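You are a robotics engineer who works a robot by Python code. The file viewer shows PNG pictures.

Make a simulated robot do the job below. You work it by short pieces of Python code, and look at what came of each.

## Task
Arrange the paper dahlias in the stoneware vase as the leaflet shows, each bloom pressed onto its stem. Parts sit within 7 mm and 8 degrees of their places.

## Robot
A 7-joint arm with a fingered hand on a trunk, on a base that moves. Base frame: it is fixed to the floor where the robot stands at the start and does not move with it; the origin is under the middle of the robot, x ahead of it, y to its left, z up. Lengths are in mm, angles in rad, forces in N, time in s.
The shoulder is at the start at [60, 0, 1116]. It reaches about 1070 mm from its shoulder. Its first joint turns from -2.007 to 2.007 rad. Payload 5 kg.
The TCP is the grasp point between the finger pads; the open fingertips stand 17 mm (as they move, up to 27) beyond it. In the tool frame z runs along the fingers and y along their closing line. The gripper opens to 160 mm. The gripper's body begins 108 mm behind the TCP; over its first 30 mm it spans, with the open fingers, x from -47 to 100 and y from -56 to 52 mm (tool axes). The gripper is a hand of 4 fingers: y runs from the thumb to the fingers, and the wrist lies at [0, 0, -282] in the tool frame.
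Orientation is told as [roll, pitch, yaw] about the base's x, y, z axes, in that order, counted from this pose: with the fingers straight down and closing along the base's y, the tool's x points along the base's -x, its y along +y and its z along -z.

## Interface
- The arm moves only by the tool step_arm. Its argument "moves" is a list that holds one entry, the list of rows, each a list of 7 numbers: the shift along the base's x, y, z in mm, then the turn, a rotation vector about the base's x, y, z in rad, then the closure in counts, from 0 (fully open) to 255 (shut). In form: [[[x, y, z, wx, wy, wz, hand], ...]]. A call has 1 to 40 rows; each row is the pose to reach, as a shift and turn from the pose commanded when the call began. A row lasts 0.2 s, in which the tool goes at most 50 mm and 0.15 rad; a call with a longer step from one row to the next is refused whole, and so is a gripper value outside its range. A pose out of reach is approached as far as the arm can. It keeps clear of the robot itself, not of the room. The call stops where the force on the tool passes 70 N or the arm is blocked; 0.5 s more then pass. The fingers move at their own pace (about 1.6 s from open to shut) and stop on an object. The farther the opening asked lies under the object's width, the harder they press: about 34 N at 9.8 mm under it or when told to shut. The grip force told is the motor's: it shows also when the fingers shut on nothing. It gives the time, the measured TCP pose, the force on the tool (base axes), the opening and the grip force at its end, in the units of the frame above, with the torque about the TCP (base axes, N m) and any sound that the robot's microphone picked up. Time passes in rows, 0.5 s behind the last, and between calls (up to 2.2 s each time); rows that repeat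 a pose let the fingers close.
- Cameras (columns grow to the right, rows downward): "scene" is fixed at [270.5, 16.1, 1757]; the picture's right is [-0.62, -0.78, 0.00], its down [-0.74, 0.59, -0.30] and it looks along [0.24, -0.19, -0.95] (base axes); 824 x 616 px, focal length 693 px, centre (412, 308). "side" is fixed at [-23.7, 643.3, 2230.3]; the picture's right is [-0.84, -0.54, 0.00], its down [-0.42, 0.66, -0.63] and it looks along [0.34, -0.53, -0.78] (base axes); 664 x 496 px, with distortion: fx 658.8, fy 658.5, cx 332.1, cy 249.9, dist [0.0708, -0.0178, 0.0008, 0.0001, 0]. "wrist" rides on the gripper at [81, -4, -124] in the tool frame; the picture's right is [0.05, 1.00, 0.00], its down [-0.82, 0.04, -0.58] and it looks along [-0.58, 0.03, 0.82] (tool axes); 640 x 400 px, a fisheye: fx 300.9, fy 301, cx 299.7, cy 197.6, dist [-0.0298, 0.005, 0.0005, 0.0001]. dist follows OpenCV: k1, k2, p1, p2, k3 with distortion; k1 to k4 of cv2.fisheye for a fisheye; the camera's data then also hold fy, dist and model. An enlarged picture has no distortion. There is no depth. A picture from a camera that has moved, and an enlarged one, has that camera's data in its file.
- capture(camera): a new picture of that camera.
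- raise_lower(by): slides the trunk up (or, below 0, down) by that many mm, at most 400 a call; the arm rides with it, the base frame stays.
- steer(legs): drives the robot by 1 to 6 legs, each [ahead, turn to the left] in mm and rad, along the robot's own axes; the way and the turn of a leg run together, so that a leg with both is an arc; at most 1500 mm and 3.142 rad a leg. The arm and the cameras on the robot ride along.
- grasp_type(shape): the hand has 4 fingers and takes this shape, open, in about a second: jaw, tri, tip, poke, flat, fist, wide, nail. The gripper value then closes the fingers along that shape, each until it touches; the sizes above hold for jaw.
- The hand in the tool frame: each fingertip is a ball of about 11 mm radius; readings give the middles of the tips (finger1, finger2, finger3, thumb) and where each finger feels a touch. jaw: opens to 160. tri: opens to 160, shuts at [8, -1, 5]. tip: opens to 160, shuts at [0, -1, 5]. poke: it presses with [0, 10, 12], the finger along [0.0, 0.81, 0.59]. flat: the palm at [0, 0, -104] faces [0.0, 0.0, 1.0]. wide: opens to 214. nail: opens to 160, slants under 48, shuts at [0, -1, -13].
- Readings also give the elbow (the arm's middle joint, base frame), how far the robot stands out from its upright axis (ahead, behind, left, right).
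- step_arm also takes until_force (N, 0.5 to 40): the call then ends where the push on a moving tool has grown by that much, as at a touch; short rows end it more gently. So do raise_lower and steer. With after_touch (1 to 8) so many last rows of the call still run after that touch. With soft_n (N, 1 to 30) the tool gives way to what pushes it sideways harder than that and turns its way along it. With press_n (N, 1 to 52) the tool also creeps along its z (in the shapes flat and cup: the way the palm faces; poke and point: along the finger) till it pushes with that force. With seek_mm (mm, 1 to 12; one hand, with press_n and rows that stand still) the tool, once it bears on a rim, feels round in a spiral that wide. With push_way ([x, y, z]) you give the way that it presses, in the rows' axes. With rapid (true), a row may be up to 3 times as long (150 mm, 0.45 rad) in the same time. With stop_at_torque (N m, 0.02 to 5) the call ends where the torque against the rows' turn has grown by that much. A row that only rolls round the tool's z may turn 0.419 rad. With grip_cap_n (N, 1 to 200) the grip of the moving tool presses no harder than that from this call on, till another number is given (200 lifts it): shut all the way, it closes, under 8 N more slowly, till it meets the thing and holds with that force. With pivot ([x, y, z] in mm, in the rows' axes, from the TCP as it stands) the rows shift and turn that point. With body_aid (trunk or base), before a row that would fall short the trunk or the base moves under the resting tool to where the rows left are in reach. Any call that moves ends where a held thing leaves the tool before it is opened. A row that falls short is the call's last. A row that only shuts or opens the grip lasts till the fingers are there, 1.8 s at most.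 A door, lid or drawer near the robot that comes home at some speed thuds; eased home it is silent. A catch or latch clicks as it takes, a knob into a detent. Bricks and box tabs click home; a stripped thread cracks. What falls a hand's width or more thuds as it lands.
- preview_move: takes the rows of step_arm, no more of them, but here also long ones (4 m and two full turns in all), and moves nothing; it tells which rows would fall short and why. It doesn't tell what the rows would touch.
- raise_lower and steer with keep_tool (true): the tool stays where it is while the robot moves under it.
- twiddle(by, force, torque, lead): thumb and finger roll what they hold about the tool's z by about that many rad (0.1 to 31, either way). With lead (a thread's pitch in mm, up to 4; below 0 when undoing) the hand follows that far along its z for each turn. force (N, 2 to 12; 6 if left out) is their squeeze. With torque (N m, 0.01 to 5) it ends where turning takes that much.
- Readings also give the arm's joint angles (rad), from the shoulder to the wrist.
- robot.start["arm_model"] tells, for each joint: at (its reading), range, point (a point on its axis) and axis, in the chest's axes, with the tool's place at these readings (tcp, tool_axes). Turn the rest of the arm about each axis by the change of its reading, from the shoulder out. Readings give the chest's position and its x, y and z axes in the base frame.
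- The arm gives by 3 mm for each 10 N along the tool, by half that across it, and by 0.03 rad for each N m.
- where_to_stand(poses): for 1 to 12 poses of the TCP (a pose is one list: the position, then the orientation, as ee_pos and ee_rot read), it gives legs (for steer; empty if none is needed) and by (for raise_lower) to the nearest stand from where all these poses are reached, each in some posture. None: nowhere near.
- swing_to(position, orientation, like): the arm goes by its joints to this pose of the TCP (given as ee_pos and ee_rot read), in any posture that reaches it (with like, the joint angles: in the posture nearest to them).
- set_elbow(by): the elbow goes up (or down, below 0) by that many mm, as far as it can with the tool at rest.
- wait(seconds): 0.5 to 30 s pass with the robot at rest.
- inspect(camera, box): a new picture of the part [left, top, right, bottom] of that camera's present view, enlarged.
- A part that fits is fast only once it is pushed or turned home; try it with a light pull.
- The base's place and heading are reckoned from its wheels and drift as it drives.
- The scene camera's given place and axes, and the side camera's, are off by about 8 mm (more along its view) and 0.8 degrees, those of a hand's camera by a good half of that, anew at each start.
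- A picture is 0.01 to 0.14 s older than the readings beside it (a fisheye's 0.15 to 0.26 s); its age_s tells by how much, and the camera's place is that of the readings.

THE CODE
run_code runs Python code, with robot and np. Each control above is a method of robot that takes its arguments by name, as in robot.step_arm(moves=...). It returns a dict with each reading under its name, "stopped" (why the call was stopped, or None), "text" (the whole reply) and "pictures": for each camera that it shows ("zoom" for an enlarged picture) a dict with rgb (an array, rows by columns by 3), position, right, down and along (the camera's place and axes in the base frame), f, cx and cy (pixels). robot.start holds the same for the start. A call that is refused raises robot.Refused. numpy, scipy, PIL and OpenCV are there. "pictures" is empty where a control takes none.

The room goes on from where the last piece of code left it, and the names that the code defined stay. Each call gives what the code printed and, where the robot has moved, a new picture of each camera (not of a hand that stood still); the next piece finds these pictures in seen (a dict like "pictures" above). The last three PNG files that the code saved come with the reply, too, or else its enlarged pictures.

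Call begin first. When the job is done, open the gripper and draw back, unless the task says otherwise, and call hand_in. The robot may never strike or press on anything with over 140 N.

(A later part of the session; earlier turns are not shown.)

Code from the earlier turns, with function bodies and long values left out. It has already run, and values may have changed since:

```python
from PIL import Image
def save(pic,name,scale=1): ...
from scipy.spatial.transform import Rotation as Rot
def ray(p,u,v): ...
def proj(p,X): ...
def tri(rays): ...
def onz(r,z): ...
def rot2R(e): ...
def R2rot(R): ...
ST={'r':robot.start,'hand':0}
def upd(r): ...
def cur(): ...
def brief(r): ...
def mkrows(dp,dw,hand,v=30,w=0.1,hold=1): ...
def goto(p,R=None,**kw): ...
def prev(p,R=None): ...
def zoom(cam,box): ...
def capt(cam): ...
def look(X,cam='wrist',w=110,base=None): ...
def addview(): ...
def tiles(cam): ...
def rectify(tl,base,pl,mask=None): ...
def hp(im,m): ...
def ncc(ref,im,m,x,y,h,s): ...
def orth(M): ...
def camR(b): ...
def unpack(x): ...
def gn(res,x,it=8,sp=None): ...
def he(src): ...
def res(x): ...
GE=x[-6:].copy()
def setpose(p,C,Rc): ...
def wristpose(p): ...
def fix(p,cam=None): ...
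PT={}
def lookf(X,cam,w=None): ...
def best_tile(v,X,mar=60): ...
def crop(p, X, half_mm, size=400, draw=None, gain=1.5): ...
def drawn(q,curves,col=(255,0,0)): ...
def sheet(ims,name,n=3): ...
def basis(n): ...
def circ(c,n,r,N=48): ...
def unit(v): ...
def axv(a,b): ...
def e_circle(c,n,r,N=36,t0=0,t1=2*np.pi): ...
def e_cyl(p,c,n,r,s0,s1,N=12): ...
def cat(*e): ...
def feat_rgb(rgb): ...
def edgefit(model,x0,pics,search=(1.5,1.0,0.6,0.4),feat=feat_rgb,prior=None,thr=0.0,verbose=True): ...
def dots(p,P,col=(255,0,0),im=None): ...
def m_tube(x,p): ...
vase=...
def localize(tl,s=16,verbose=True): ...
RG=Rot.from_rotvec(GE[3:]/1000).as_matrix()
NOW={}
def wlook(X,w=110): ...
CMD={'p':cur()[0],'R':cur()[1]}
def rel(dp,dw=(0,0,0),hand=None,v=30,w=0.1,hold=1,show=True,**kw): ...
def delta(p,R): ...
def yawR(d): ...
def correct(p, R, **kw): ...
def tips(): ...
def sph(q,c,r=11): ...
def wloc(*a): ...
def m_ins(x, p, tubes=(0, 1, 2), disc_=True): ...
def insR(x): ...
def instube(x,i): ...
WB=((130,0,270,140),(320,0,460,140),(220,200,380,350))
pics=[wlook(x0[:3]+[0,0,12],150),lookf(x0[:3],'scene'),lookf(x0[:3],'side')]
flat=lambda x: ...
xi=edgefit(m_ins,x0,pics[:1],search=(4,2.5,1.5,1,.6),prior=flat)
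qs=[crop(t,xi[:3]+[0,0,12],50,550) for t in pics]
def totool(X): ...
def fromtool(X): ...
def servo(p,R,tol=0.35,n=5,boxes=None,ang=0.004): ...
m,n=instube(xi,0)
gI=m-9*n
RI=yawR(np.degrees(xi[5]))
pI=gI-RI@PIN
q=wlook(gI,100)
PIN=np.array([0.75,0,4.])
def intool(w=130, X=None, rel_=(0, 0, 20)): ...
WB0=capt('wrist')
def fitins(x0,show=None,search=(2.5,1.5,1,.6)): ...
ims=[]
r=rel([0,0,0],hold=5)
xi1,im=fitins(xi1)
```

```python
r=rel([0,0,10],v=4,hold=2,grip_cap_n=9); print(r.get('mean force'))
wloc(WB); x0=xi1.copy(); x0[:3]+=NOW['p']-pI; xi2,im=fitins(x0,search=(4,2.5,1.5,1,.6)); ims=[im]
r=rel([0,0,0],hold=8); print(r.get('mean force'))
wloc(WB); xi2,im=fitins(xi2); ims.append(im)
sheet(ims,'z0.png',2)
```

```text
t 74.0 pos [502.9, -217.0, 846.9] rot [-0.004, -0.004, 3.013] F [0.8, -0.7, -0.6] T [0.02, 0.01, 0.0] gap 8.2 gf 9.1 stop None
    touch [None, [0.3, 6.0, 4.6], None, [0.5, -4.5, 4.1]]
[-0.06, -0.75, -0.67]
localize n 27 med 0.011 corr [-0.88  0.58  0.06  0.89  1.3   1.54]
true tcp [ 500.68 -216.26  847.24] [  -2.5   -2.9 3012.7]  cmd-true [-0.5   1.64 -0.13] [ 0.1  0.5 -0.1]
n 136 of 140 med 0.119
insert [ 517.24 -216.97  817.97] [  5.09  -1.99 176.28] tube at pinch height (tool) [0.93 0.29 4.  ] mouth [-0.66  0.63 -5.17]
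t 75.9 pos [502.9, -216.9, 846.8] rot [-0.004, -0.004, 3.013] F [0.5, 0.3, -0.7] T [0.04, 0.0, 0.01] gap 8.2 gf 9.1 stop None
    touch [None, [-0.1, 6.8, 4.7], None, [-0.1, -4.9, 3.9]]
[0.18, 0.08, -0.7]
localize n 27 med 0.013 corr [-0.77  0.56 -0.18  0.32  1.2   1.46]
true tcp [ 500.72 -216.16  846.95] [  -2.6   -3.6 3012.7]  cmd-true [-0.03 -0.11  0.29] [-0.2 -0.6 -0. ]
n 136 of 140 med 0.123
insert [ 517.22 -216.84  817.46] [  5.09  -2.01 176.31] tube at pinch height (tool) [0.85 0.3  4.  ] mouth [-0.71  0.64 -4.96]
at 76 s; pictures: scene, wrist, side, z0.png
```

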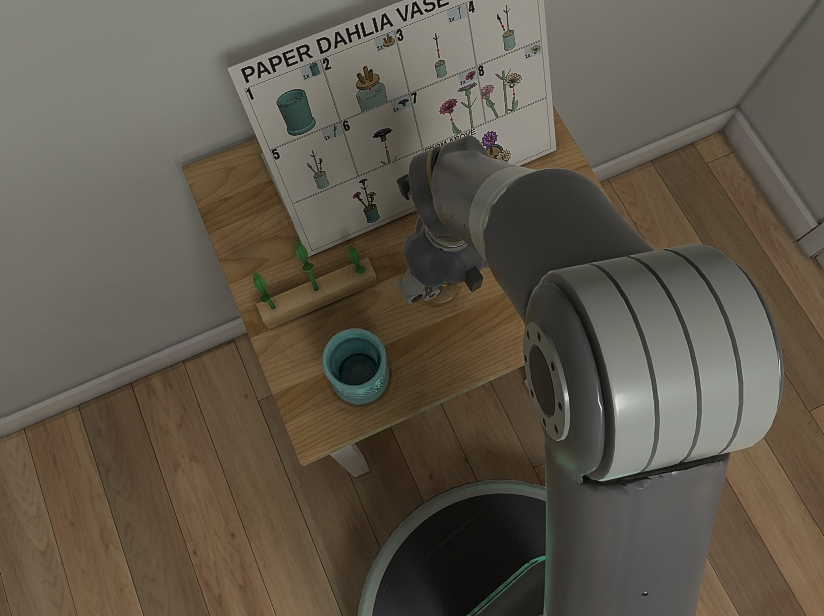

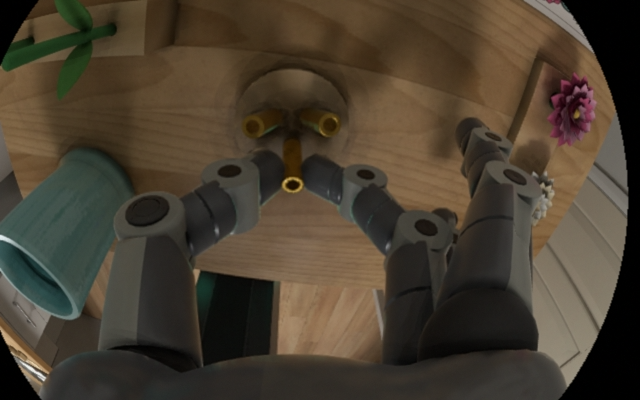

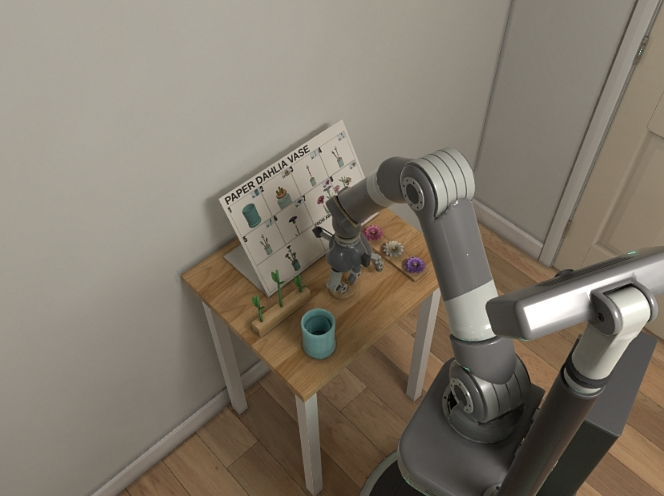

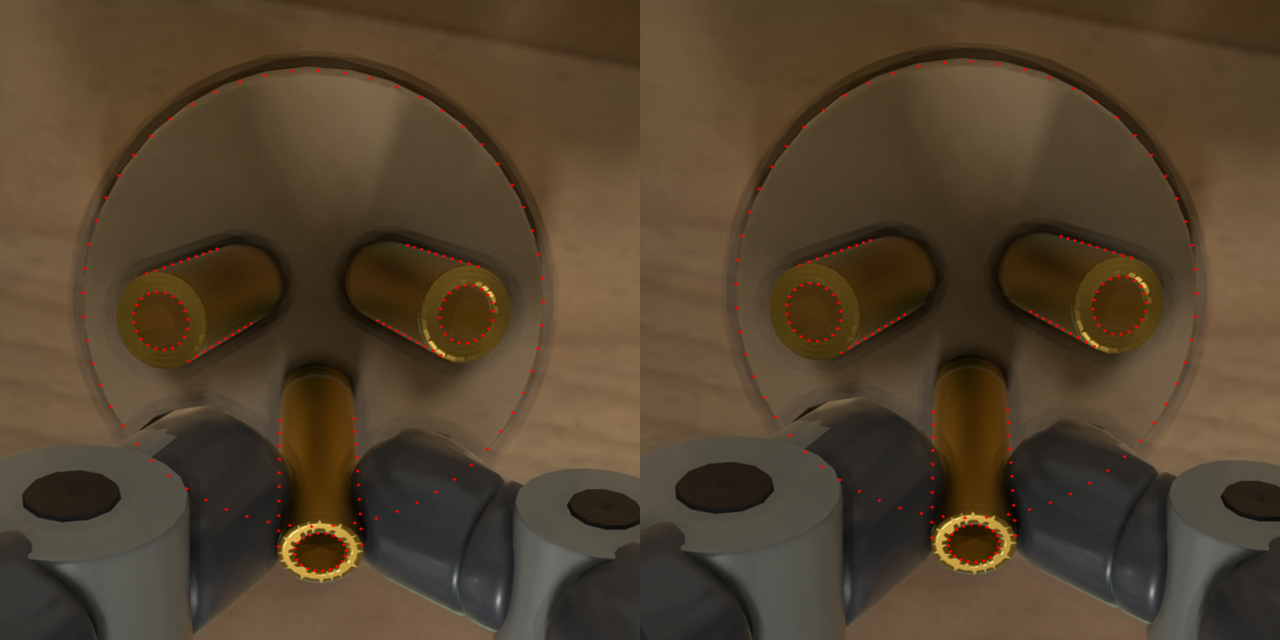

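```python
def smooth(p,R=None,T=3.0,hold=1,hand=None,show=True,**kw):
    if hand is None: hand=ST['hand']
    dp,dw=delta(p,R if R is not None else CMD['R']); n=int(min(38,max(2,round(T/0.2),np.ceil(np.linalg.norm(dp)/30),np.ceil(np.linalg.norm(dw)/0.09))))
    s=[(1-np.cos(np.pi*i/n))/2 for i in range(1,n+1)]+[1]*hold
    rows=[[*map(float,dp*a),*map(float,dw*a),hand] for a in s]
    r=upd(robot.step_arm(moves=[rows],**kw)); ST['hand']=hand
    if r['stopped']: CMD['p'],CMD['R']=cur()
    else: CMD['p']=CMD['p']+dp; CMD['R']=Rot.from_rotvec(dw).as_matrix()@CMD['R']
    if show: brief(r)
    return r
def inhand(x): return totool(x[:3])[0],NOW['R'].T@insR(x)
def ins_pred(h):
    c=fromtool(h[0]); Rm=NOW['R']@h[1]; n=Rm[:,2]; w=np.cross([0,0,1],n); w=w/max(np.linalg.norm(w),1e-9)*np.arccos(n[2])
    Rz=Rot.from_rotvec(-w).as_matrix()@Rm
    return np.array([*c,w[1],-w[0],np.arctan2(Rz[1,0],Rz[0,0])])
AZ0=np.radians(226.75)
def ins_target(h,z):
    Rt_=Rot.from_rotvec([0,0,AZ0]).as_matrix()@h[1].T
    return np.array([vase[0],vase[1],z])-Rt_@h[0],Rt_
hI=inhand(xi2); pT,RT=ins_target(hI,925); print(pT,np.degrees(R2rot(RT)))
r=smooth([498,-214,pT[2]+15],T=3)
if not r['stopped']: r=smooth(pT+[0,0,10],RT,T=4.5)
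if not r['stopped']: r=smooth(pT,RT,T=1,hold=2)
WB2=((130,0,270,140),(320,0,460,140),(330,90,470,230),(220,200,380,350))
wloc(WB2); xi3,im=fitins(ins_pred(hI),search=(4,2.5,1.5,1,.6))
qs=[crop(t,xi3[:3]+[0,0,-5],60,640) for t in(lookf(xi3[:3],'scene'),lookf(xi3[:3],'side'))]
sheet([im]+[dots(q,m_ins(xi3,q)[0],im=drawn(q,[circ(vase[:3],[0,0,1],vase[3])],(255,255,0))) for q in qs],'z0.png',3)
```

```text
[464.94 -61.04 952.86] [   1.2     5.1  -136.89]
t 79.2 pos [498.9, -213.9, 967.9] rot [-0.004, -0.004, 3.013] F [-0.7, 0.1, -0.5] T [-0.06, -0.03, -0.02] gap 8.2 gf 8.9 stop None
    touch [None, [0.8, 6.5, 4.6], None, [-0.1, -4.2, 4.2]]
t 83.9 pos [467.3, -60.1, 963.2] rot [0.019, 0.086, -2.396] F [0.2, -0.8, -0.6] T [-0.03, 0.03, -0.02] gap 8.2 gf 8.8 stop None
    touch [None, [0.7, 5.9, 5.2], None, [-0.4, -5.7, 3.6]]
t 85.4 pos [464.5, -60.3, 952.9] rot [0.018, 0.085, -2.398] F [0.1, 0.2, -0.8] T [0.01, 0.03, 0.0] gap 8.2 gf 9.0 stop None
    touch [None, [0.8, 6.3, 4.3], None, [-0.7, -4.7, 4.0]]
localize n 28 med 0.009 corr [-0.07  0.28 -0.32 -0.82  3.04 -0.14]
true tcp [464.1  -60.35 953.02] [   20.3    83.8 -2396.6]  cmd-true [ 0.84 -0.7  -0.15] [ 3.2 -4.3  7.4]
n 135 of 140 med 0.101
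insert [476.57 -47.35 924.35] [   1.86    1.75 -132.57] tube at pinch height (tool) [0.84 0.29 4.  ] mouth [-0.36  0.67 -4.99]
at 85 s; pictures: scene, wrist, side, z0.png
```

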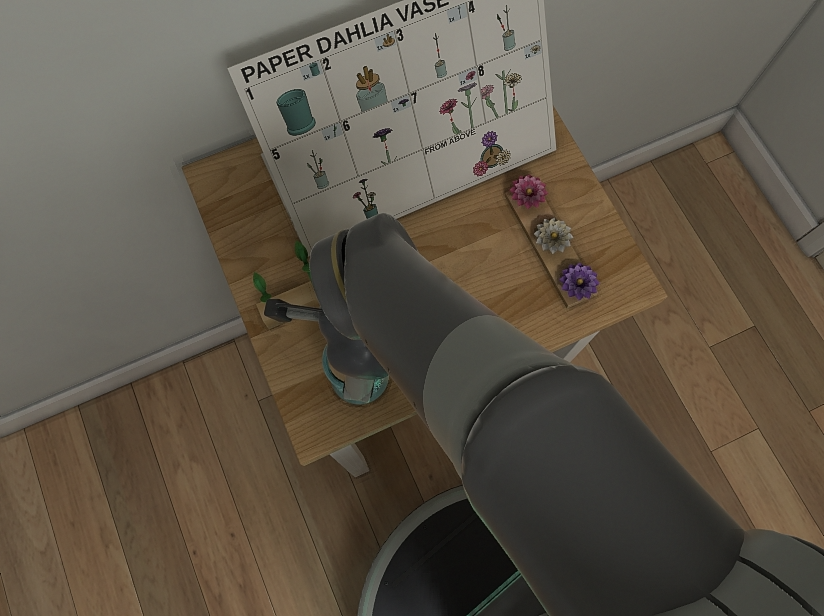

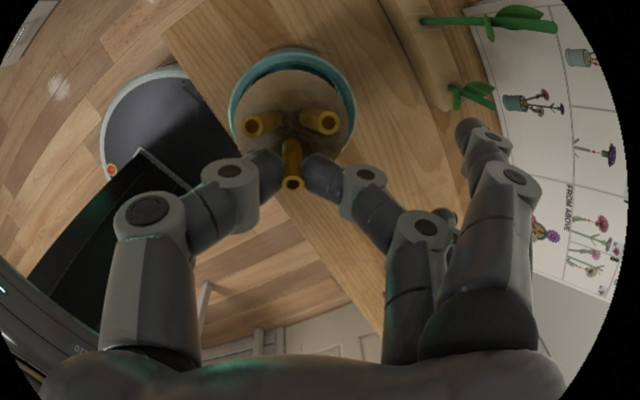

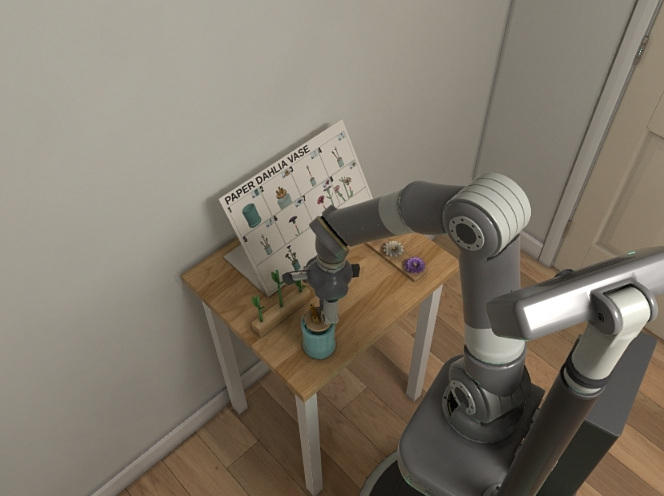

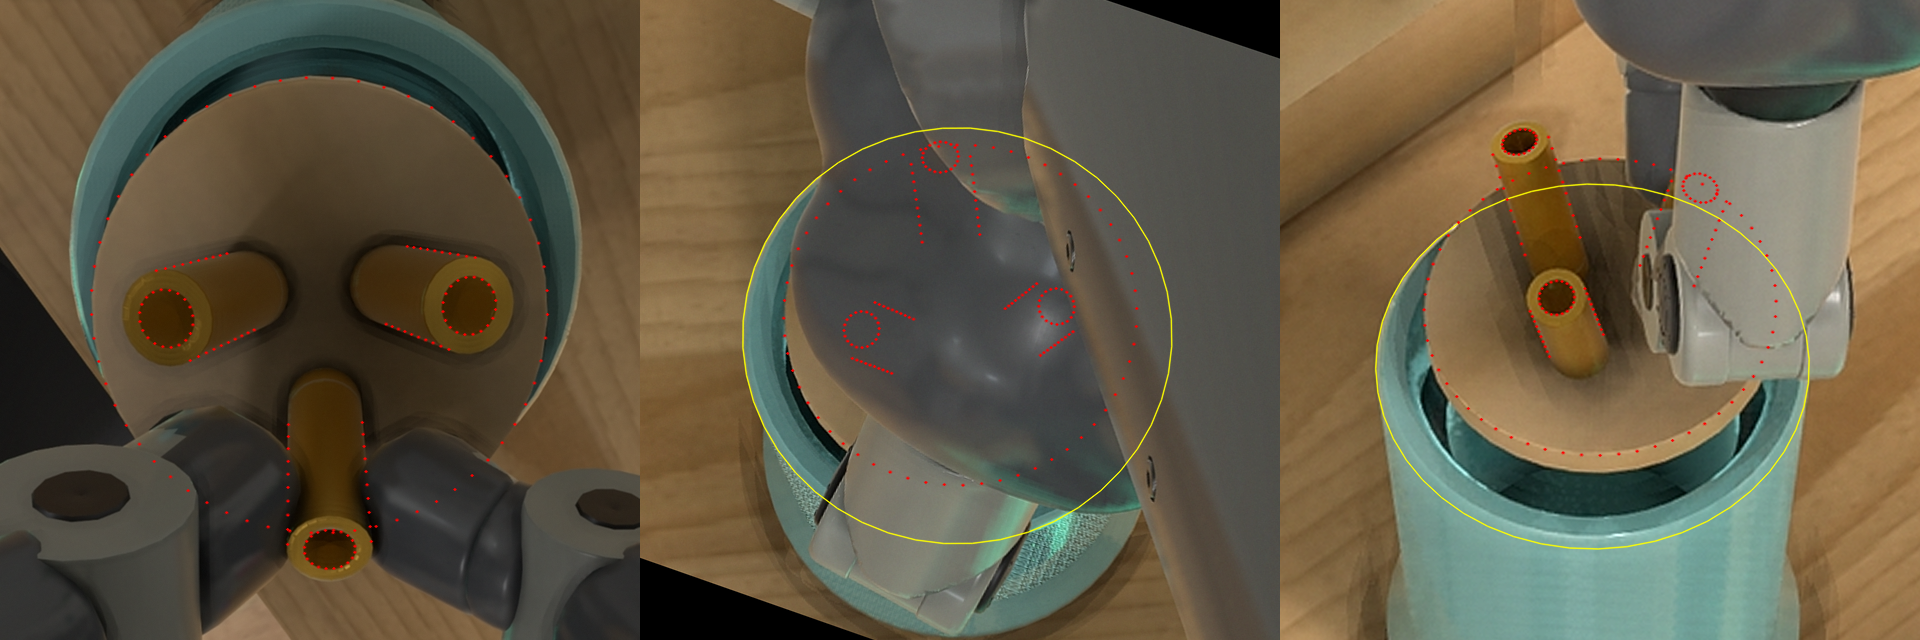

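```python
hI=inhand(xi3); pT,RT=ins_target(hI,914)
r=smooth(pT,RT,T=1.4,hold=2)
wloc(WB2); xi3,im=fitins(ins_pred(hI)); print('off',xi3[:2]-vase[:2])
hI=inhand(xi3); pT,RT=ins_target(hI,902); print(pT-NOW['p'])
if np.linalg.norm(xi3[:2]-vase[:2])<1.8:
    r=goto(pT,RT,v=2,hold=2,until_force=3)
    wloc(WB2); xi3,im=fitins(ins_pred(hI)); print('off',xi3[:2]-vase[:2])
qs=[crop(t,xi3[:3]+[0,0,5],60,640) for t in(lookf(xi3[:3],'side'),)]
sheet([im]+[dots(q,m_ins(xi3,q)[0],im=drawn(q,[circ(vase[:3],[0,0,1],vase[3])],(255,255,0))) for q in qs],'z0.png',2)
```

```text
t 87.3 pos [466.0, -62.4, 941.9] rot [0.019, 0.136, -2.405] F [0.7, -0.1, -0.6] T [-0.02, -0.01, 0.01] gap 7.8 gf 8.4 stop None
    touch [None, [0.9, 5.1, 5.3], None, [-1.1, -6.0, 3.0]]
localize n 31 med 0.008 corr [-0.41  0.82 -0.22 -4.74  0.78  1.21]
true tcp [465.19 -61.69 941.47] [   21.5   131.5 -2405.6]  cmd-true [-0.37  0.56  0.36] [-0.8  3.6 -2.6]
n 115 of 140 med 0.128
insert [478.92 -48.35 913.55] [  -1.47    2.23 -128.99] tube at pinch height (tool) [1.07 0.89 4.  ] mouth [-0.03  1.04 -5.1 ]
off [ 0.54 -0.93]
[ -0.86   0.85 -11.75]
t 89.2 pos [465.3, -60.9, 930.8] rot [-0.019, 0.137, -2.482] F [-0.1, 0.6, -0.5] T [0.0, 0.01, 0.01] gap 7.1 gf 9.1 stop None
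    touch [None, [1.1, 4.9, 5.4], None, [-1.0, -5.0, 3.4]]
localize n 23 med 0.009 corr [-0.63 -0.71 -0.11  0.46 -0.33  1.1 ]
true tcp [464.47 -61.35 930.33] [  -20.8   136.9 -2484.2]  cmd-true [-0.14  0.51 -0.6 ] [ 4.3  1.3 -1.4]
n 112 of 140 med 0.154
insert [478.24 -47.79 901.29] [  -0.68    0.8  -130.91] tube at pinch height (tool) [0.73 0.92 4.  ] mouth [-0.22  1.02 -3.85]
off [-0.13 -0.36]
at 89 s; pictures: scene, wrist, side, z0.png
```

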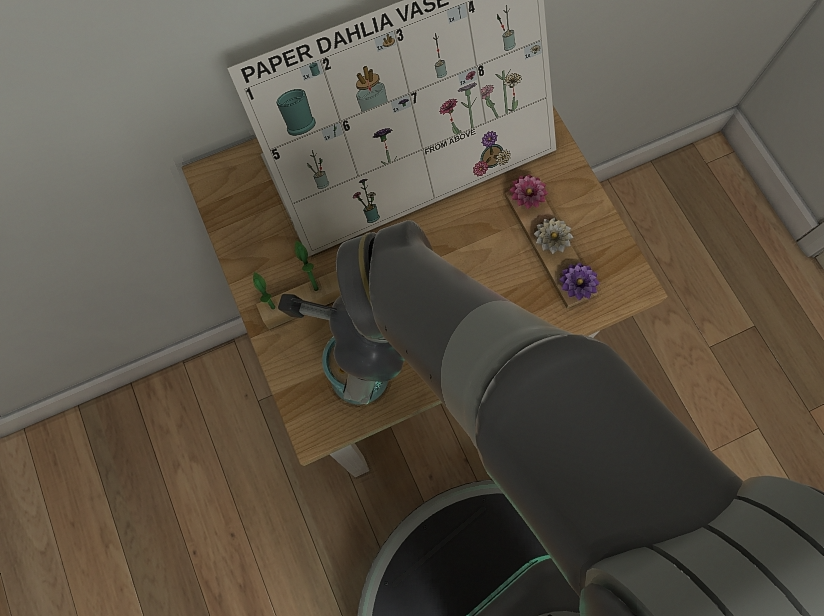

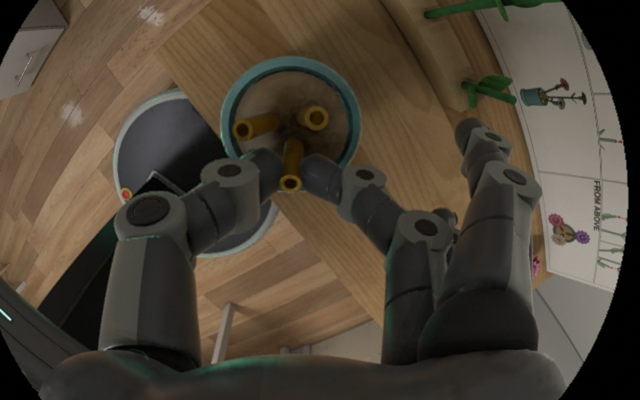

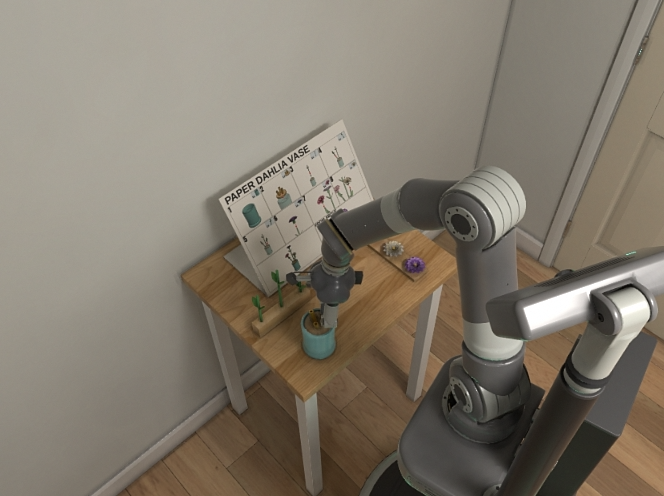

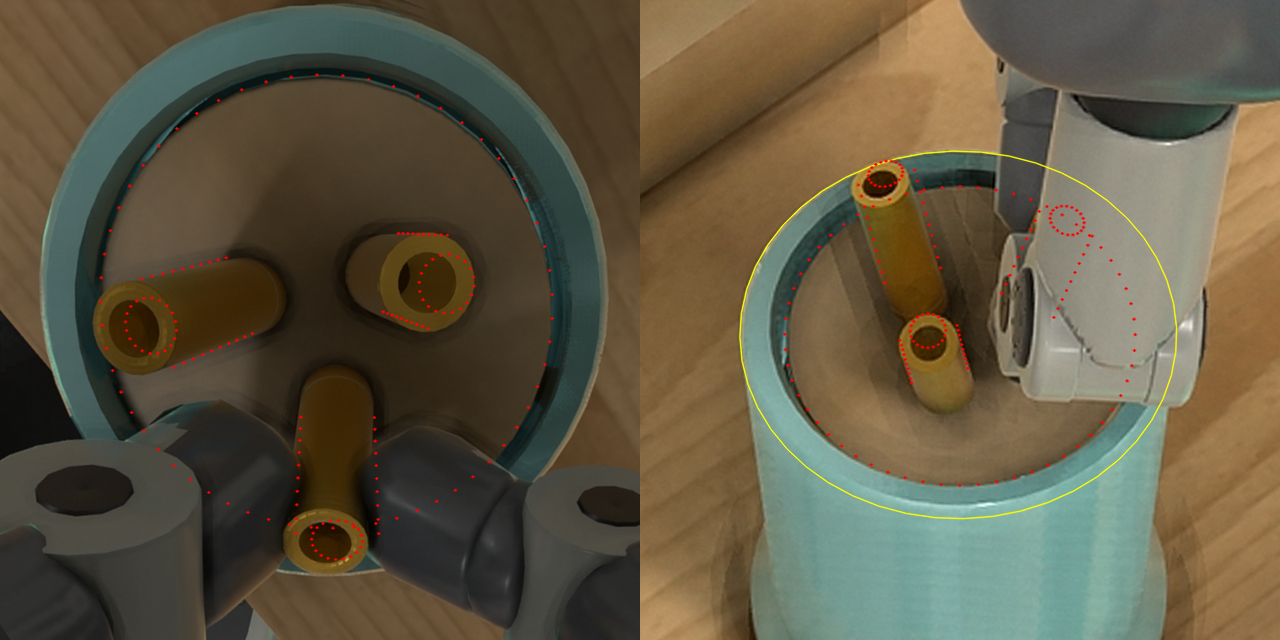

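```python
r=rel([0,0,-17],v=1.5,hold=1,until_force=3); print(r['fingertips'])
wloc(WB2)
x0=np.array([vase[0],vase[1],887.5,0,0,AZ0]); xi4,im=fitins(x0,search=(4,3,2,1.5,1,.6))
qs=[crop(t,xi4[:3]+[0,0,15],60,640) for t in(lookf(xi4[:3],'side'),)]
sheet([im]+[dots(q,m_ins(xi4,q)[0],im=drawn(q,[circ(vase[:3],[0,0,1],vase[3])],(255,255,0))) for q in qs],'z0.png',2)
```

```text
t 91.8 pos [467.1, -61.9, 918.5] rot [-0.023, 0.137, -2.486] F [-0.5, 0.0, -0.1] T [0.02, -0.01, -0.01] gap 7.2 gf 8.9 stop stopped in row 11: the force on the tool changed by as much as was asked; the commanded pose now lies on the row's line, as far along as the tool got
    touch [None, [1.3, 6.2, 4.4], None, [-0.7, -5.0, 4.2]]
[[29.7, 95.6, 4.2], [0.5, 13.9, 6.8], [-30.6, 95.4, 4.1], [0.0, -14.6, 4.0]]
localize n 23 med 0.008 corr [-1.12  0.62  0.09  0.57  2.29  0.74]
true tcp [464.94 -61.33 918.73] [  -20.5   137.6 -2484.4]  cmd-true [ 2.16 -0.57 -0.23] [ 1.5  2.  -1.2]
n 128 of 140 med 0.113
insert [477.78 -46.97 890.63] [ -0.51   0.59 232.11] tube at pinch height (tool) [0.94 0.72 4.  ] mouth [-0.09  1.   -4.77]
at 92 s; pictures: scene, wrist, side, z0.png
```

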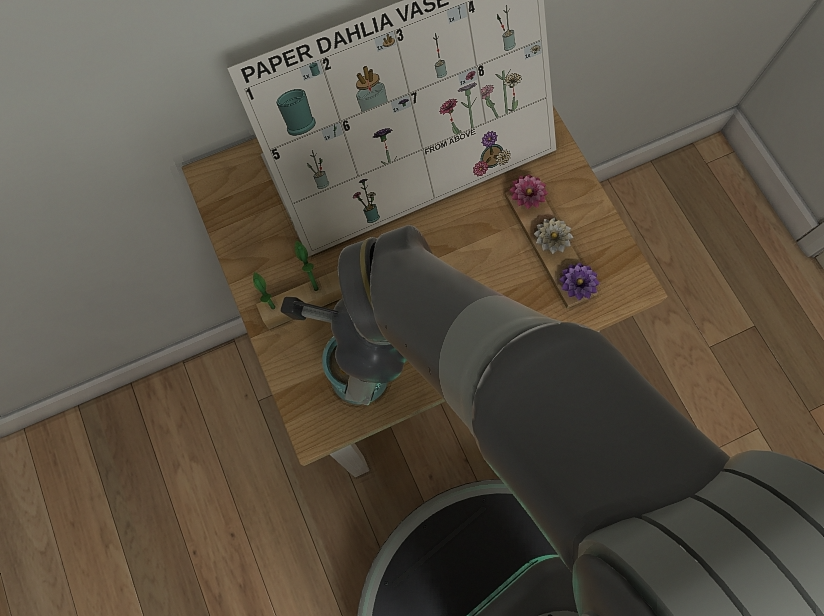

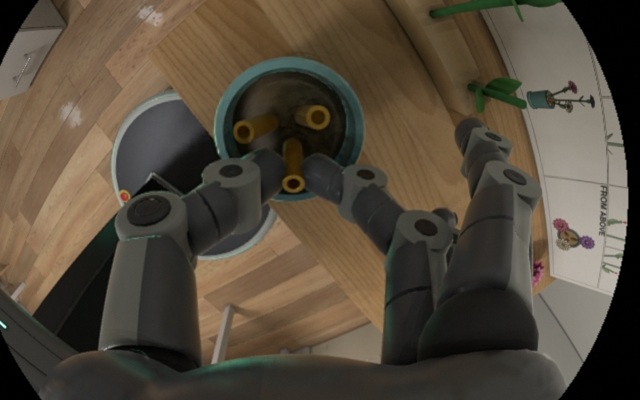

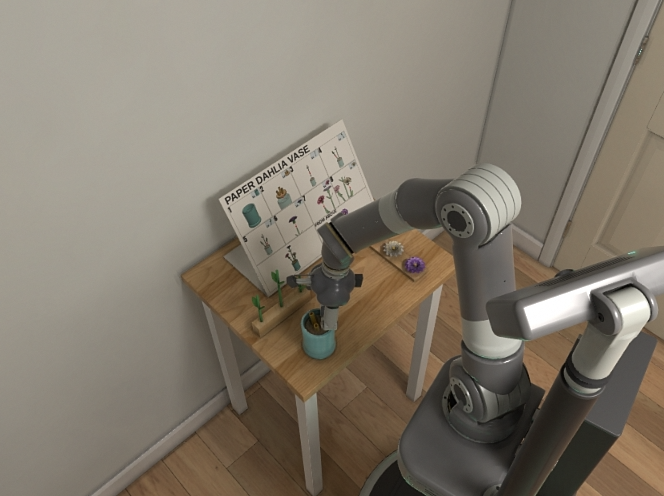

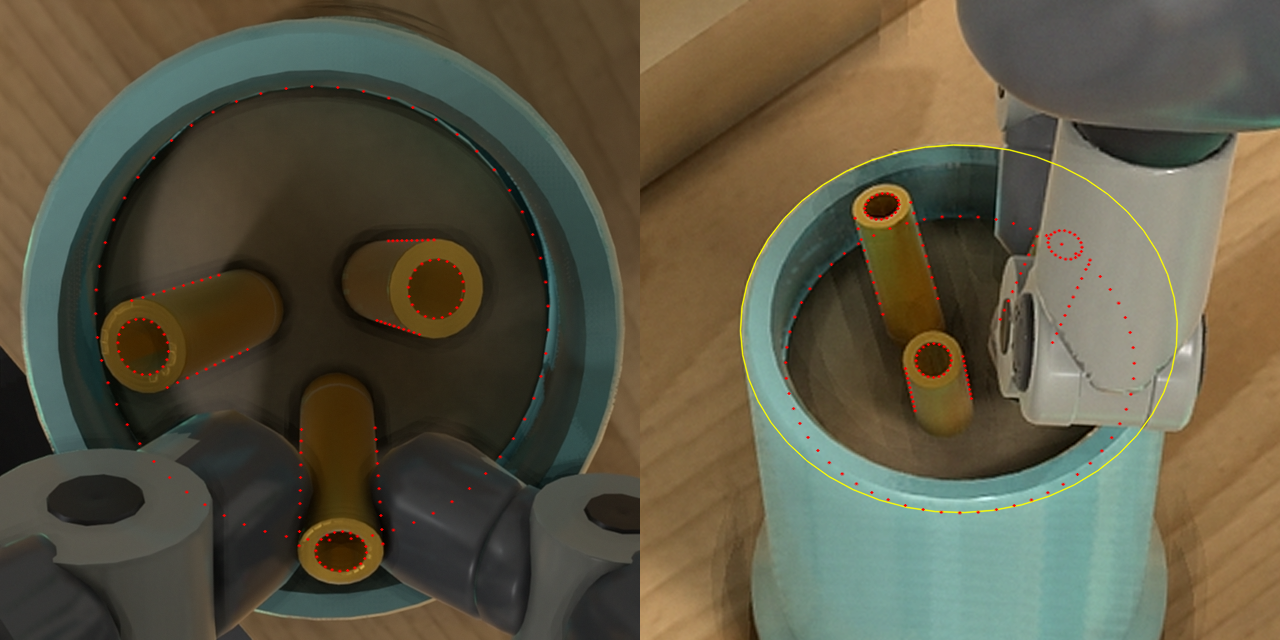

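```python
da=AZ0-xi4[5]; Rz=Rot.from_rotvec([0,0,da]).as_matrix(); c=np.array([vase[0],vase[1],0])
r=smooth(c+Rz@(NOW['p']-c),Rz@NOW['R'],T=1.0)
r=rel([0,0,-5],v=0.7,hold=1,until_force=5); print(r.get('mean force'))
wloc(WB2); xi5,im=fitins(np.array([vase[0],vase[1],890,0,0,AZ0]),search=(3,2,1.5,1,.6))
r=rel([0,0,0],hand=226,hold=2)
r=rel([0,0,45],v=8,hold=2)
wloc(WB2)
pics=[wlook(xi5[:3]+[0,0,12],120),lookf(xi5[:3],'side')]
xi6=edgefit(m_ins,xi5,pics,search=(2,1.5,1,.6)); print(xi6[:3],np.degrees(xi6[3:]))
sheet([dots(q,m_ins(xi6,q)[0],im=drawn(q,[circ(vase[:3],[0,0,1],vase[3])],(255,255,0))) for q in [crop(t,xi6[:3]+[0,0,12],55,640) for t in pics]],'z0.png',2)
```

```text
t 93.1 pos [464.3, -59.9, 919.5] rot [-0.017, 0.139, -2.575] F [2.0, -3.2, 0.5] T [-0.04, -0.02, 0.03] gap 7.1 gf 9.3 stop None
    touch [None, [0.8, 6.1, 4.4], None, [-1.0, -4.1, 4.2]]
t 95.6 pos [464.7, -60.8, 917.0] rot [-0.018, 0.141, -2.573] F [-0.5, -1.1, 1.7] T [-0.02, -0.02, -0.04] gap 7.3 gf 9.0 stop stopped in row 9: the force on the tool changed by as much as was asked; the commanded pose now lies on the row's line, as far along as the tool got
    touch [None, [1.0, 6.2, 5.0], None, [-0.4, -3.5, 3.9]]
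None
localize n 23 med 0.012 corr [-0.49  0.45 -0.14 -1.39  0.49  0.66]
true tcp [463.82 -59.94 916.57] [  -17.7   139.  -2573. ]  cmd-true [ 0.88 -0.86  0.43] [ 1.3 -1.5  0.1]
n 136 of 140 med 0.124
insert [477.2  -46.5  890.46] [ -0.16   0.27 230.23] tube at pinch height (tool) [1.3  1.13 4.  ] mouth [ 0.11  1.73 -6.76]
t 97.2 pos [464.5, -58.9, 916.2] rot [-0.02, 0.141, -2.573] F [-0.1, 2.1, 0.4] T [0.0, 0.02, 0.01] gap 17.7 gf 0.0 stop None
    touch [None, [-5.1, 23.8, 12.0], None, None]
t 98.9 pos [465.8, -59.8, 961.1] rot [-0.018, 0.141, -2.573] F [-0.2, 0.2, -0.2] T [-0.01, -0.01, 0.01] gap 18.0 gf 0.1 stop None
localize n 30 med 0.026 corr [-1.88 -0.17 -0.51  0.2   2.63  1.69]
true tcp [463.51 -59.97 961.39] [  -16.6   139.6 -2572.6]  cmd-true [0.31 0.03 0.18] [ 0.6  1.1 -0.3]
n 243 of 360 med 0.177
[476.63 -49.12 890.3 ] [  0.31   1.86 229.63]
at 99 s; pictures: scene, wrist, side, z0.png
```

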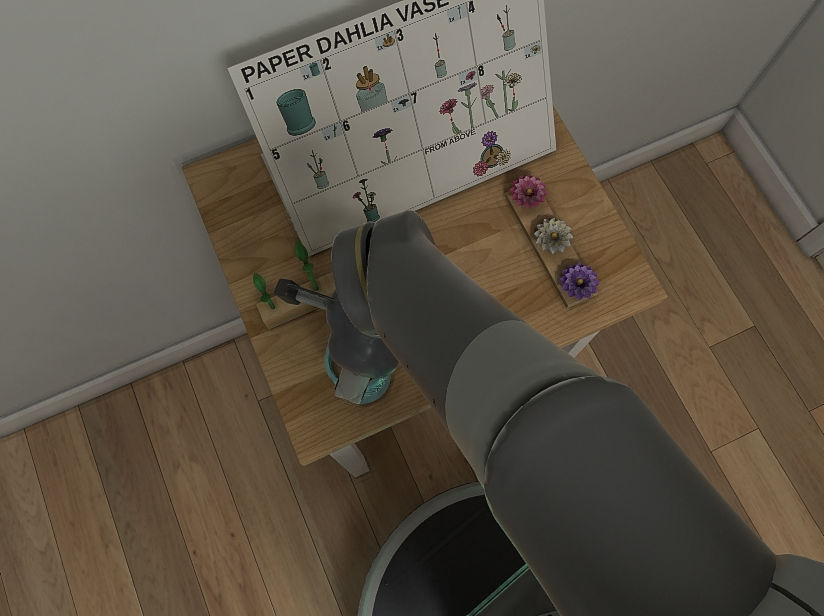

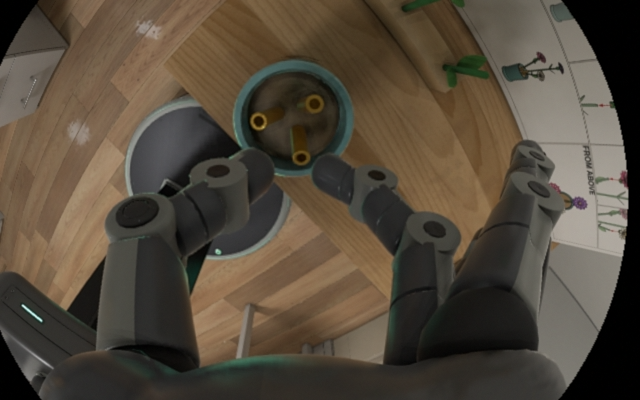

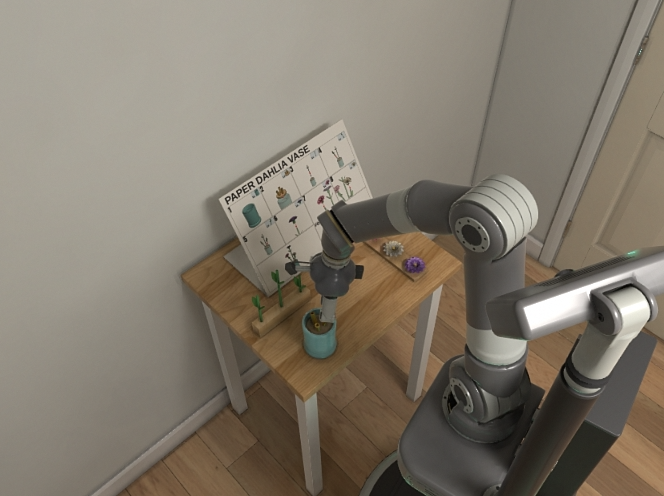

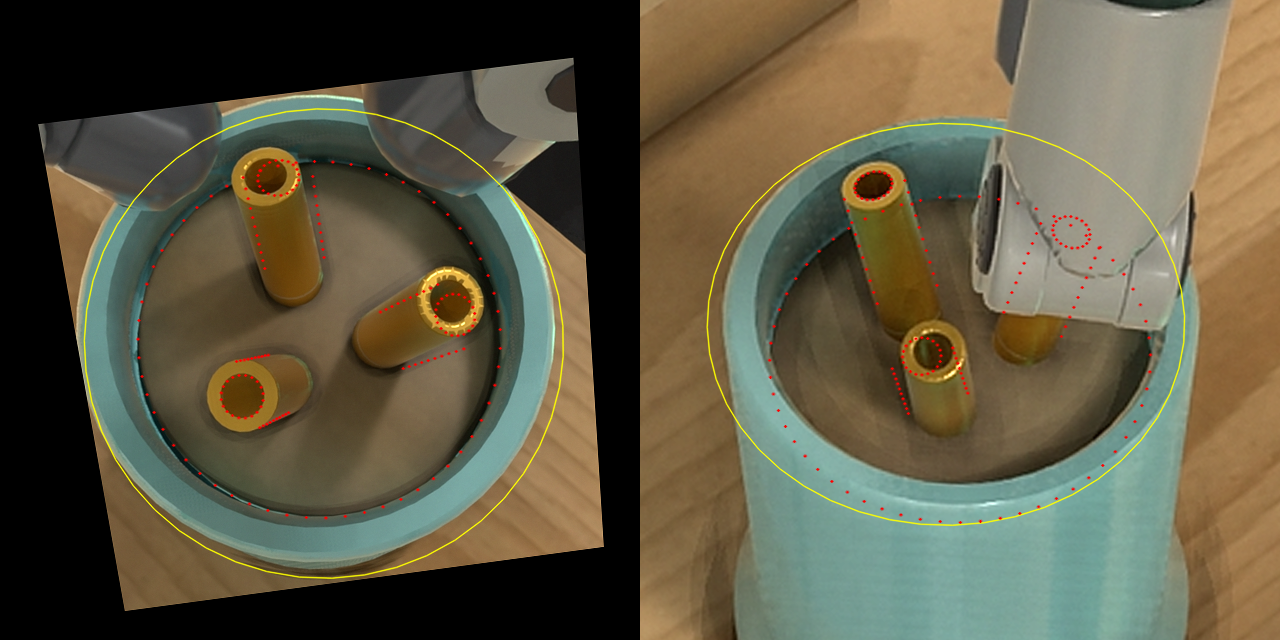

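```python
r=smooth([462,-62,1010],T=1.2,hand=205)
r=smooth([470,-250,1010],yawR(-60),T=3,hold=2)
wloc(((150,0,310,160),(300,0,460,160),(170,190,330,350),(290,190,450,350)))
def meas_vase(pics,x0=None):
    return edgefit(lambda x,p:e_circle([x[0],x[1],902.36],[0,0,1],41.03,72),x0 if x0 is not None else VA,pics,search=(4,2.5,1.5,.8,.5))
pics=[lookf(xi6[:3]+[0,0,12],'scene'),lookf(xi6[:3]+[0,0,12],'side')]
VA=meas_vase(pics,[476.5,-50]); print('vase',VA)
def m_ins2(x,p): return m_ins(x,p,disc_=False)
XI=edgefit(m_ins2,[VA[0],VA[1],890.3,0,0,np.radians(226)],pics,search=(3,2,1.5,1,.6)); print(XI[:3],np.degrees(XI[3:]))
sheet([dots(q,m_ins(XI,q)[0],im=drawn(q,[circ([*VA,902.36],[0,0,1],vase[3])],(255,255,0))) for q in [crop(t,XI[:3]+[0,0,12],55,640) for t in pics]],'z0.png',2)
def green(rgb):
    a=rgb.astype(np.float32)+8; return np.stack([np.log(a[...,1]/a[...,0]),np.log(a[...,1]/a[...,2]),0.5*np.log(a[...,1])],-1)
STEM={}; ims=[]
for k,top,L in(('L',PT['stemL_top'],150),('M',PT['stemM_top'],110),('S',PT['stemS_top'],70)):
    mid=top-[0,0,L/2]; pp=[lookf(mid,'scene'),lookf(mid,'side')]
    def ms(x,p):
        n=axv(x[2],x[3]); c=[x[0],x[1],top[2]]
        return cat(e_cyl(p,c,n,x[4],-30,-3,12),e_cyl(p,c,n,x[4],-L+4,-55,20))
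    x_=edgefit(ms,[top[0],top[1],0,0,3],pp,search=(1.5,1,.6),feat=green); STEM[k]=(np.array([x_[0],x_[1],top[2]]),axv(x_[2],x_[3])); print(k,x_[:2],np.degrees(x_[2:4]),x_[4])
    ims+=[dots(q,ms(x_,q)[0]) for q in [crop(t,mid,55,450) for t in pp]]
sheet(ims[::2]+ims[1::2],'z1.png',3)
```

```text
t 100.5 pos [463.8, -62.4, 1010.7] rot [-0.018, 0.141, -2.573] F [-0.2, -0.2, 0.0] T [-0.02, 0.02, 0.03] gap 31.1 gf 0.2 stop None
t 104.4 pos [471.5, -249.5, 1009.8] rot [-0.001, 0.005, -1.051] F [0.2, 0.1, -0.1] T [-0.03, 0.02, 0.0] gap 31.1 gf 0.1 stop None
localize n 101 med 0.012 corr [ 0.48 -0.06 -0.09 -0.53  1.35 -0.53]
true tcp [ 472.11 -250.16 1009.98] [   -0.6     5.2 -1049.2]  cmd-true [-2.11  0.16  0.02] [-4.2 -3.1  2. ]
n 109 of 144 med 0.032
vase [477.02 -49.93]
n 224 of 240 med 0.075
[476.78 -49.2  890.3 ] [ -0.12  -0.1  233.06]
n 123 of 128 med 0.022
L [607.9  -71.99] [ 0.04 -0.02] 2.9016679626662913
n 119 of 128 med 0.06
M [623.34  -8.79] [ 0.06 -0.01] 2.934233216561953
n 107 of 128 med 0.057
S [ 592.75 -135.82] [ 2.35 -2.86] 2.907733647586305
at 104 s; pictures: scene, wrist, side, z0.png, z1.png
```

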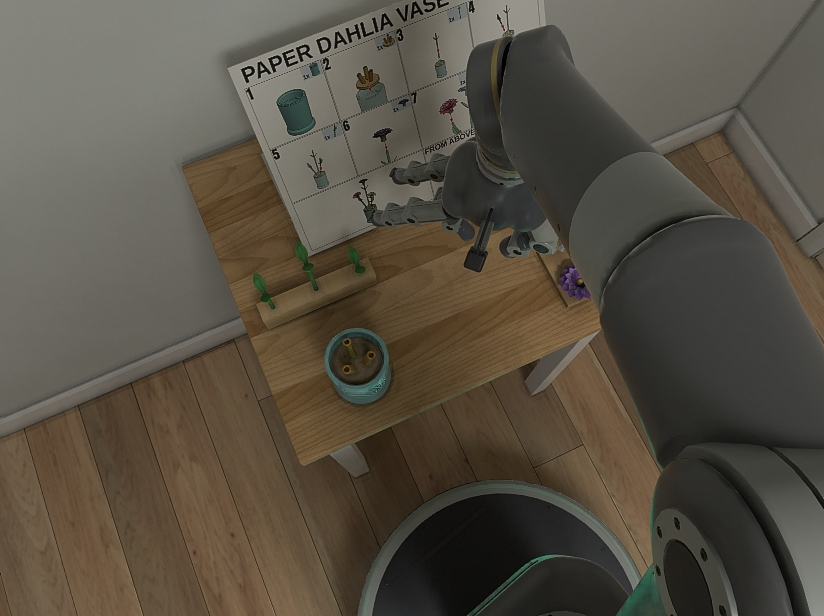

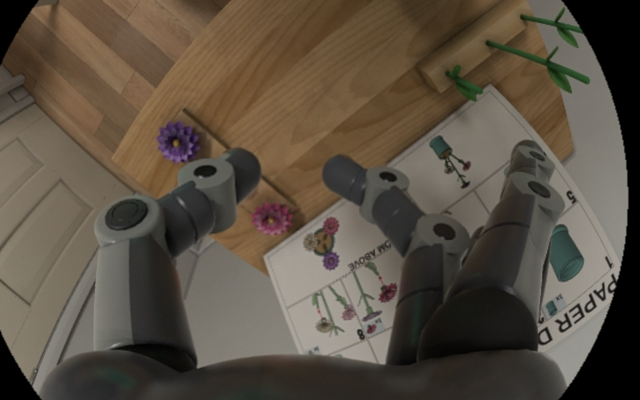

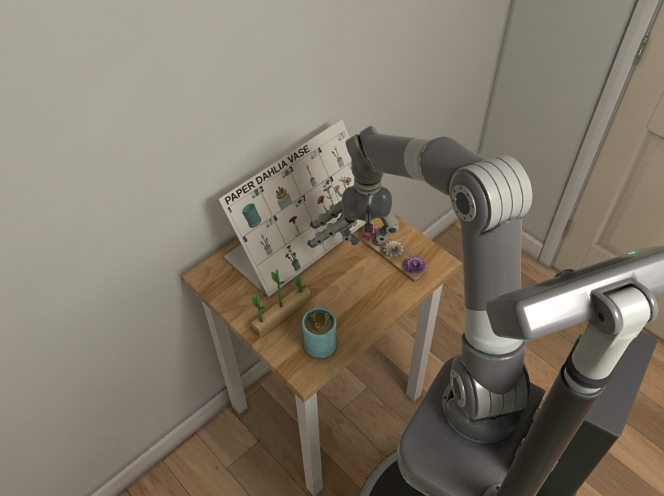

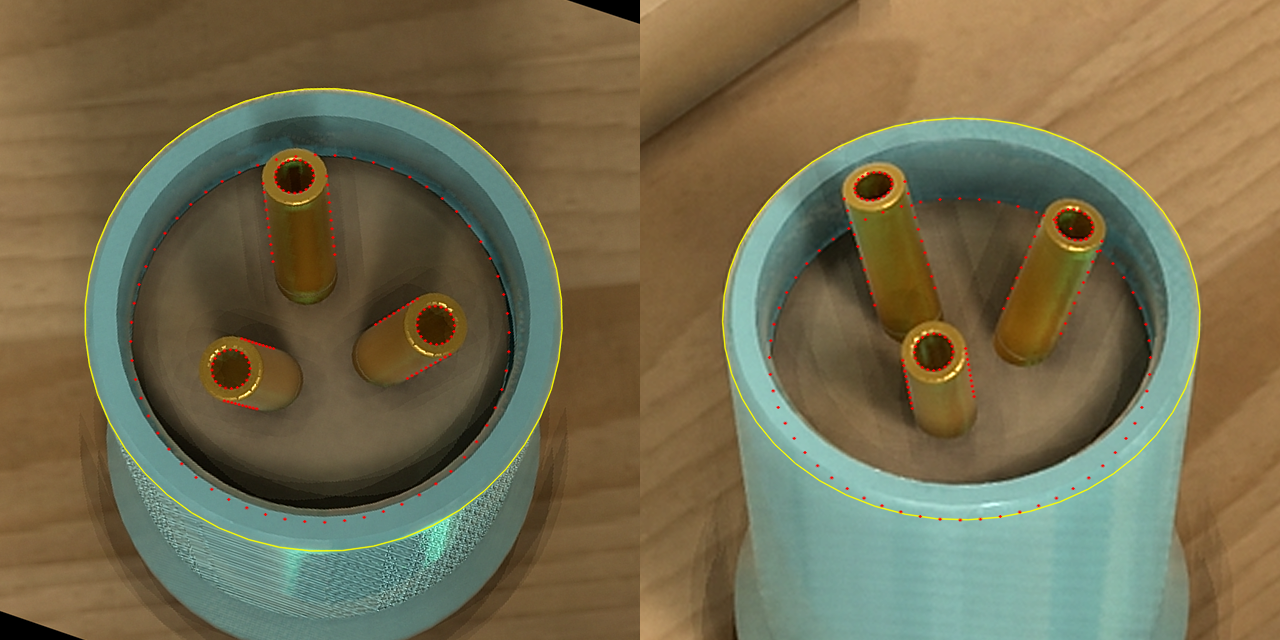

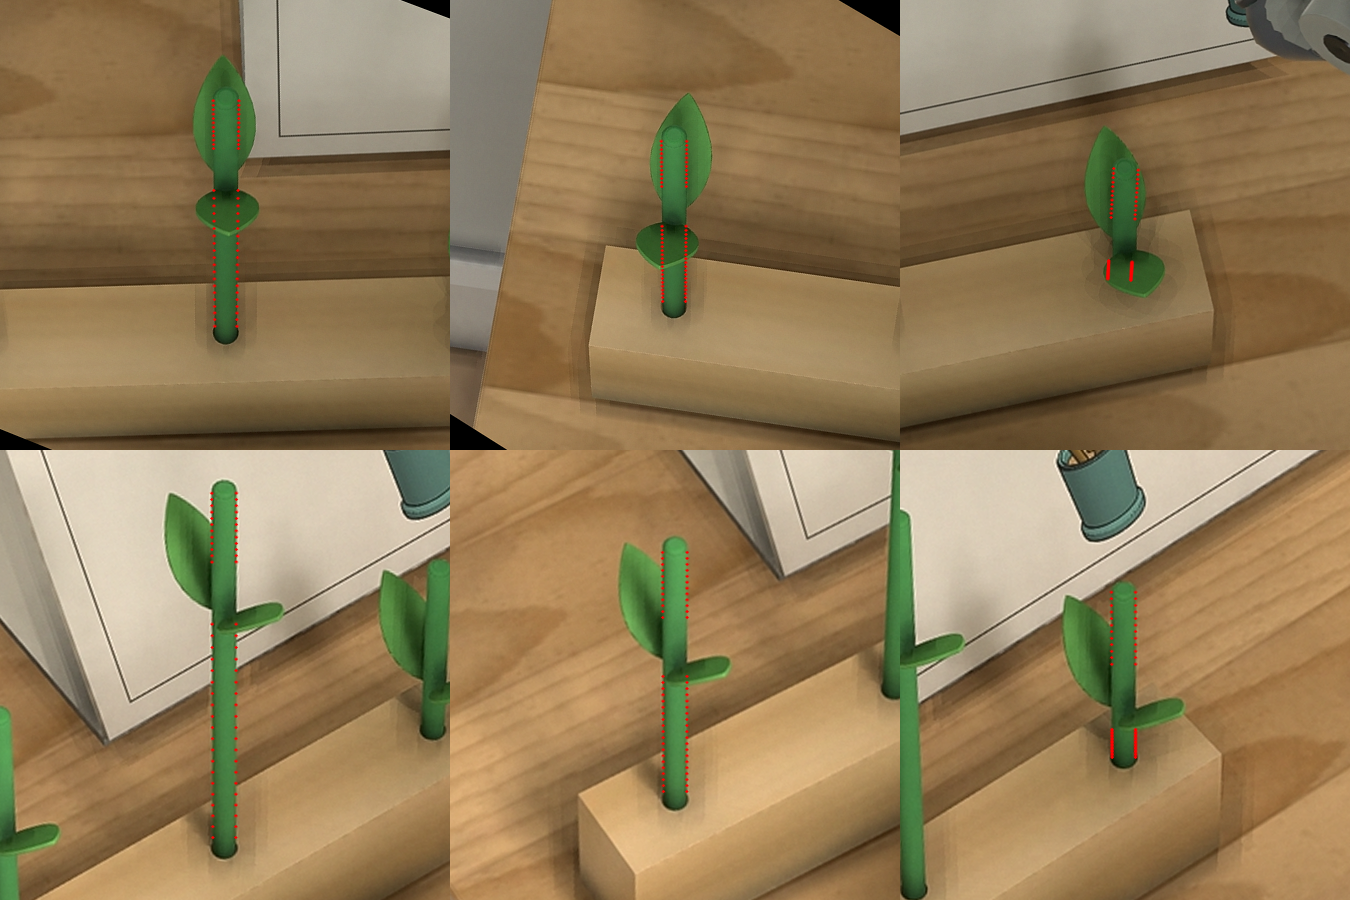

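```python
STEM['S']=(np.array([592.46,-135.2,911.2]),np.array([0,0,1.]))
PIN=np.array([0.75,0.3,4.5])
WB3=((150,0,310,160),(300,0,460,160),(170,190,330,350),(290,190,450,350))
def servo_pt(Xw,tolv=(0.3,0.7,1.5),n=6,boxes=None,pin=None):
    pin=PIN if pin is None else pin
    for i in range(n):
        wloc(boxes or WB3); e=totool(Xw)[0]-pin; print('   err(tool)',e)
        if np.all(np.abs(e)<tolv): return True
        if i<n-1: rel(NOW['R']@e,v=5,hold=2,show=False)
    return False
Rp=yawR(-13.7); g=STEM['L'][0]-[0,0,20]
r=smooth([540,-150,1060],yawR(-30),T=2)
r=smooth(g-Rp@PIN+[0,0,50],Rp,T=2,hold=2)
wloc(WB3)
r=smooth(g-Rp@PIN,Rp,T=1.6,hold=2,hand=222)
servo_pt(g)
q=wlook(g,130); Image.fromarray(drawn(q,[np.array([STEM['L'][0],STEM['L'][0]-[0,0,150]]),fromtool(PIN)[None]])).save('z0.png')
```

```text
t 106.8 pos [537.7, -149.5, 1060.2] rot [0.001, -0.007, -0.523] F [-0.9, -0.3, 0.0] T [0.0, 0.0, -0.01] gap 31.1 gf 0.0 stop None
t 109.2 pos [608.6, -72.3, 1025.3] rot [-0.002, 0.001, -0.239] F [0.3, -0.4, 0.1] T [-0.02, 0.0, 0.01] gap 31.1 gf 0.0 stop None
localize n 34 med 0.016 corr [-0.55  0.04  0.01 -1.24 -0.25 -0.81]
true tcp [ 607.84  -72.7  1024.84] [  -2.8   -1.  -238.6]  cmd-true [0.72 0.23 0.98] [ 2.9  0.3 -0.5]
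t 111.3 pos [608.7, -70.9, 977.0] rot [-0.002, 0.0, -0.242] F [-0.3, -0.8, 1.0] T [-0.01, -0.03, 0.0] gap 20.9 gf 0.0 stop None
localize n 24 med 0.01 corr [ 0.08 -0.13  0.09  0.09 -0.24 -0.45]
true tcp [609.1  -71.54 976.68] [  -1.9   -0.5 -240.1]  cmd-true [-0.55 -0.92 -0.87] [2. 0. 1.]
   err(tool) [ 0.31 -1.02  0.87]
localize n 24 med 0.009 corr [-0.22 -0.    0.35 -0.28 -0.16 -0.84]
true tcp [608.4  -72.63 976.17] [  -1.7   -1.5 -239.5]  cmd-true [ 0.15  0.18 -0.35] [-0.   1.  -0.6]
   err(tool) [-0.1   0.21  0.35]
at 112 s; pictures: scene, wrist, side, z0.png
```

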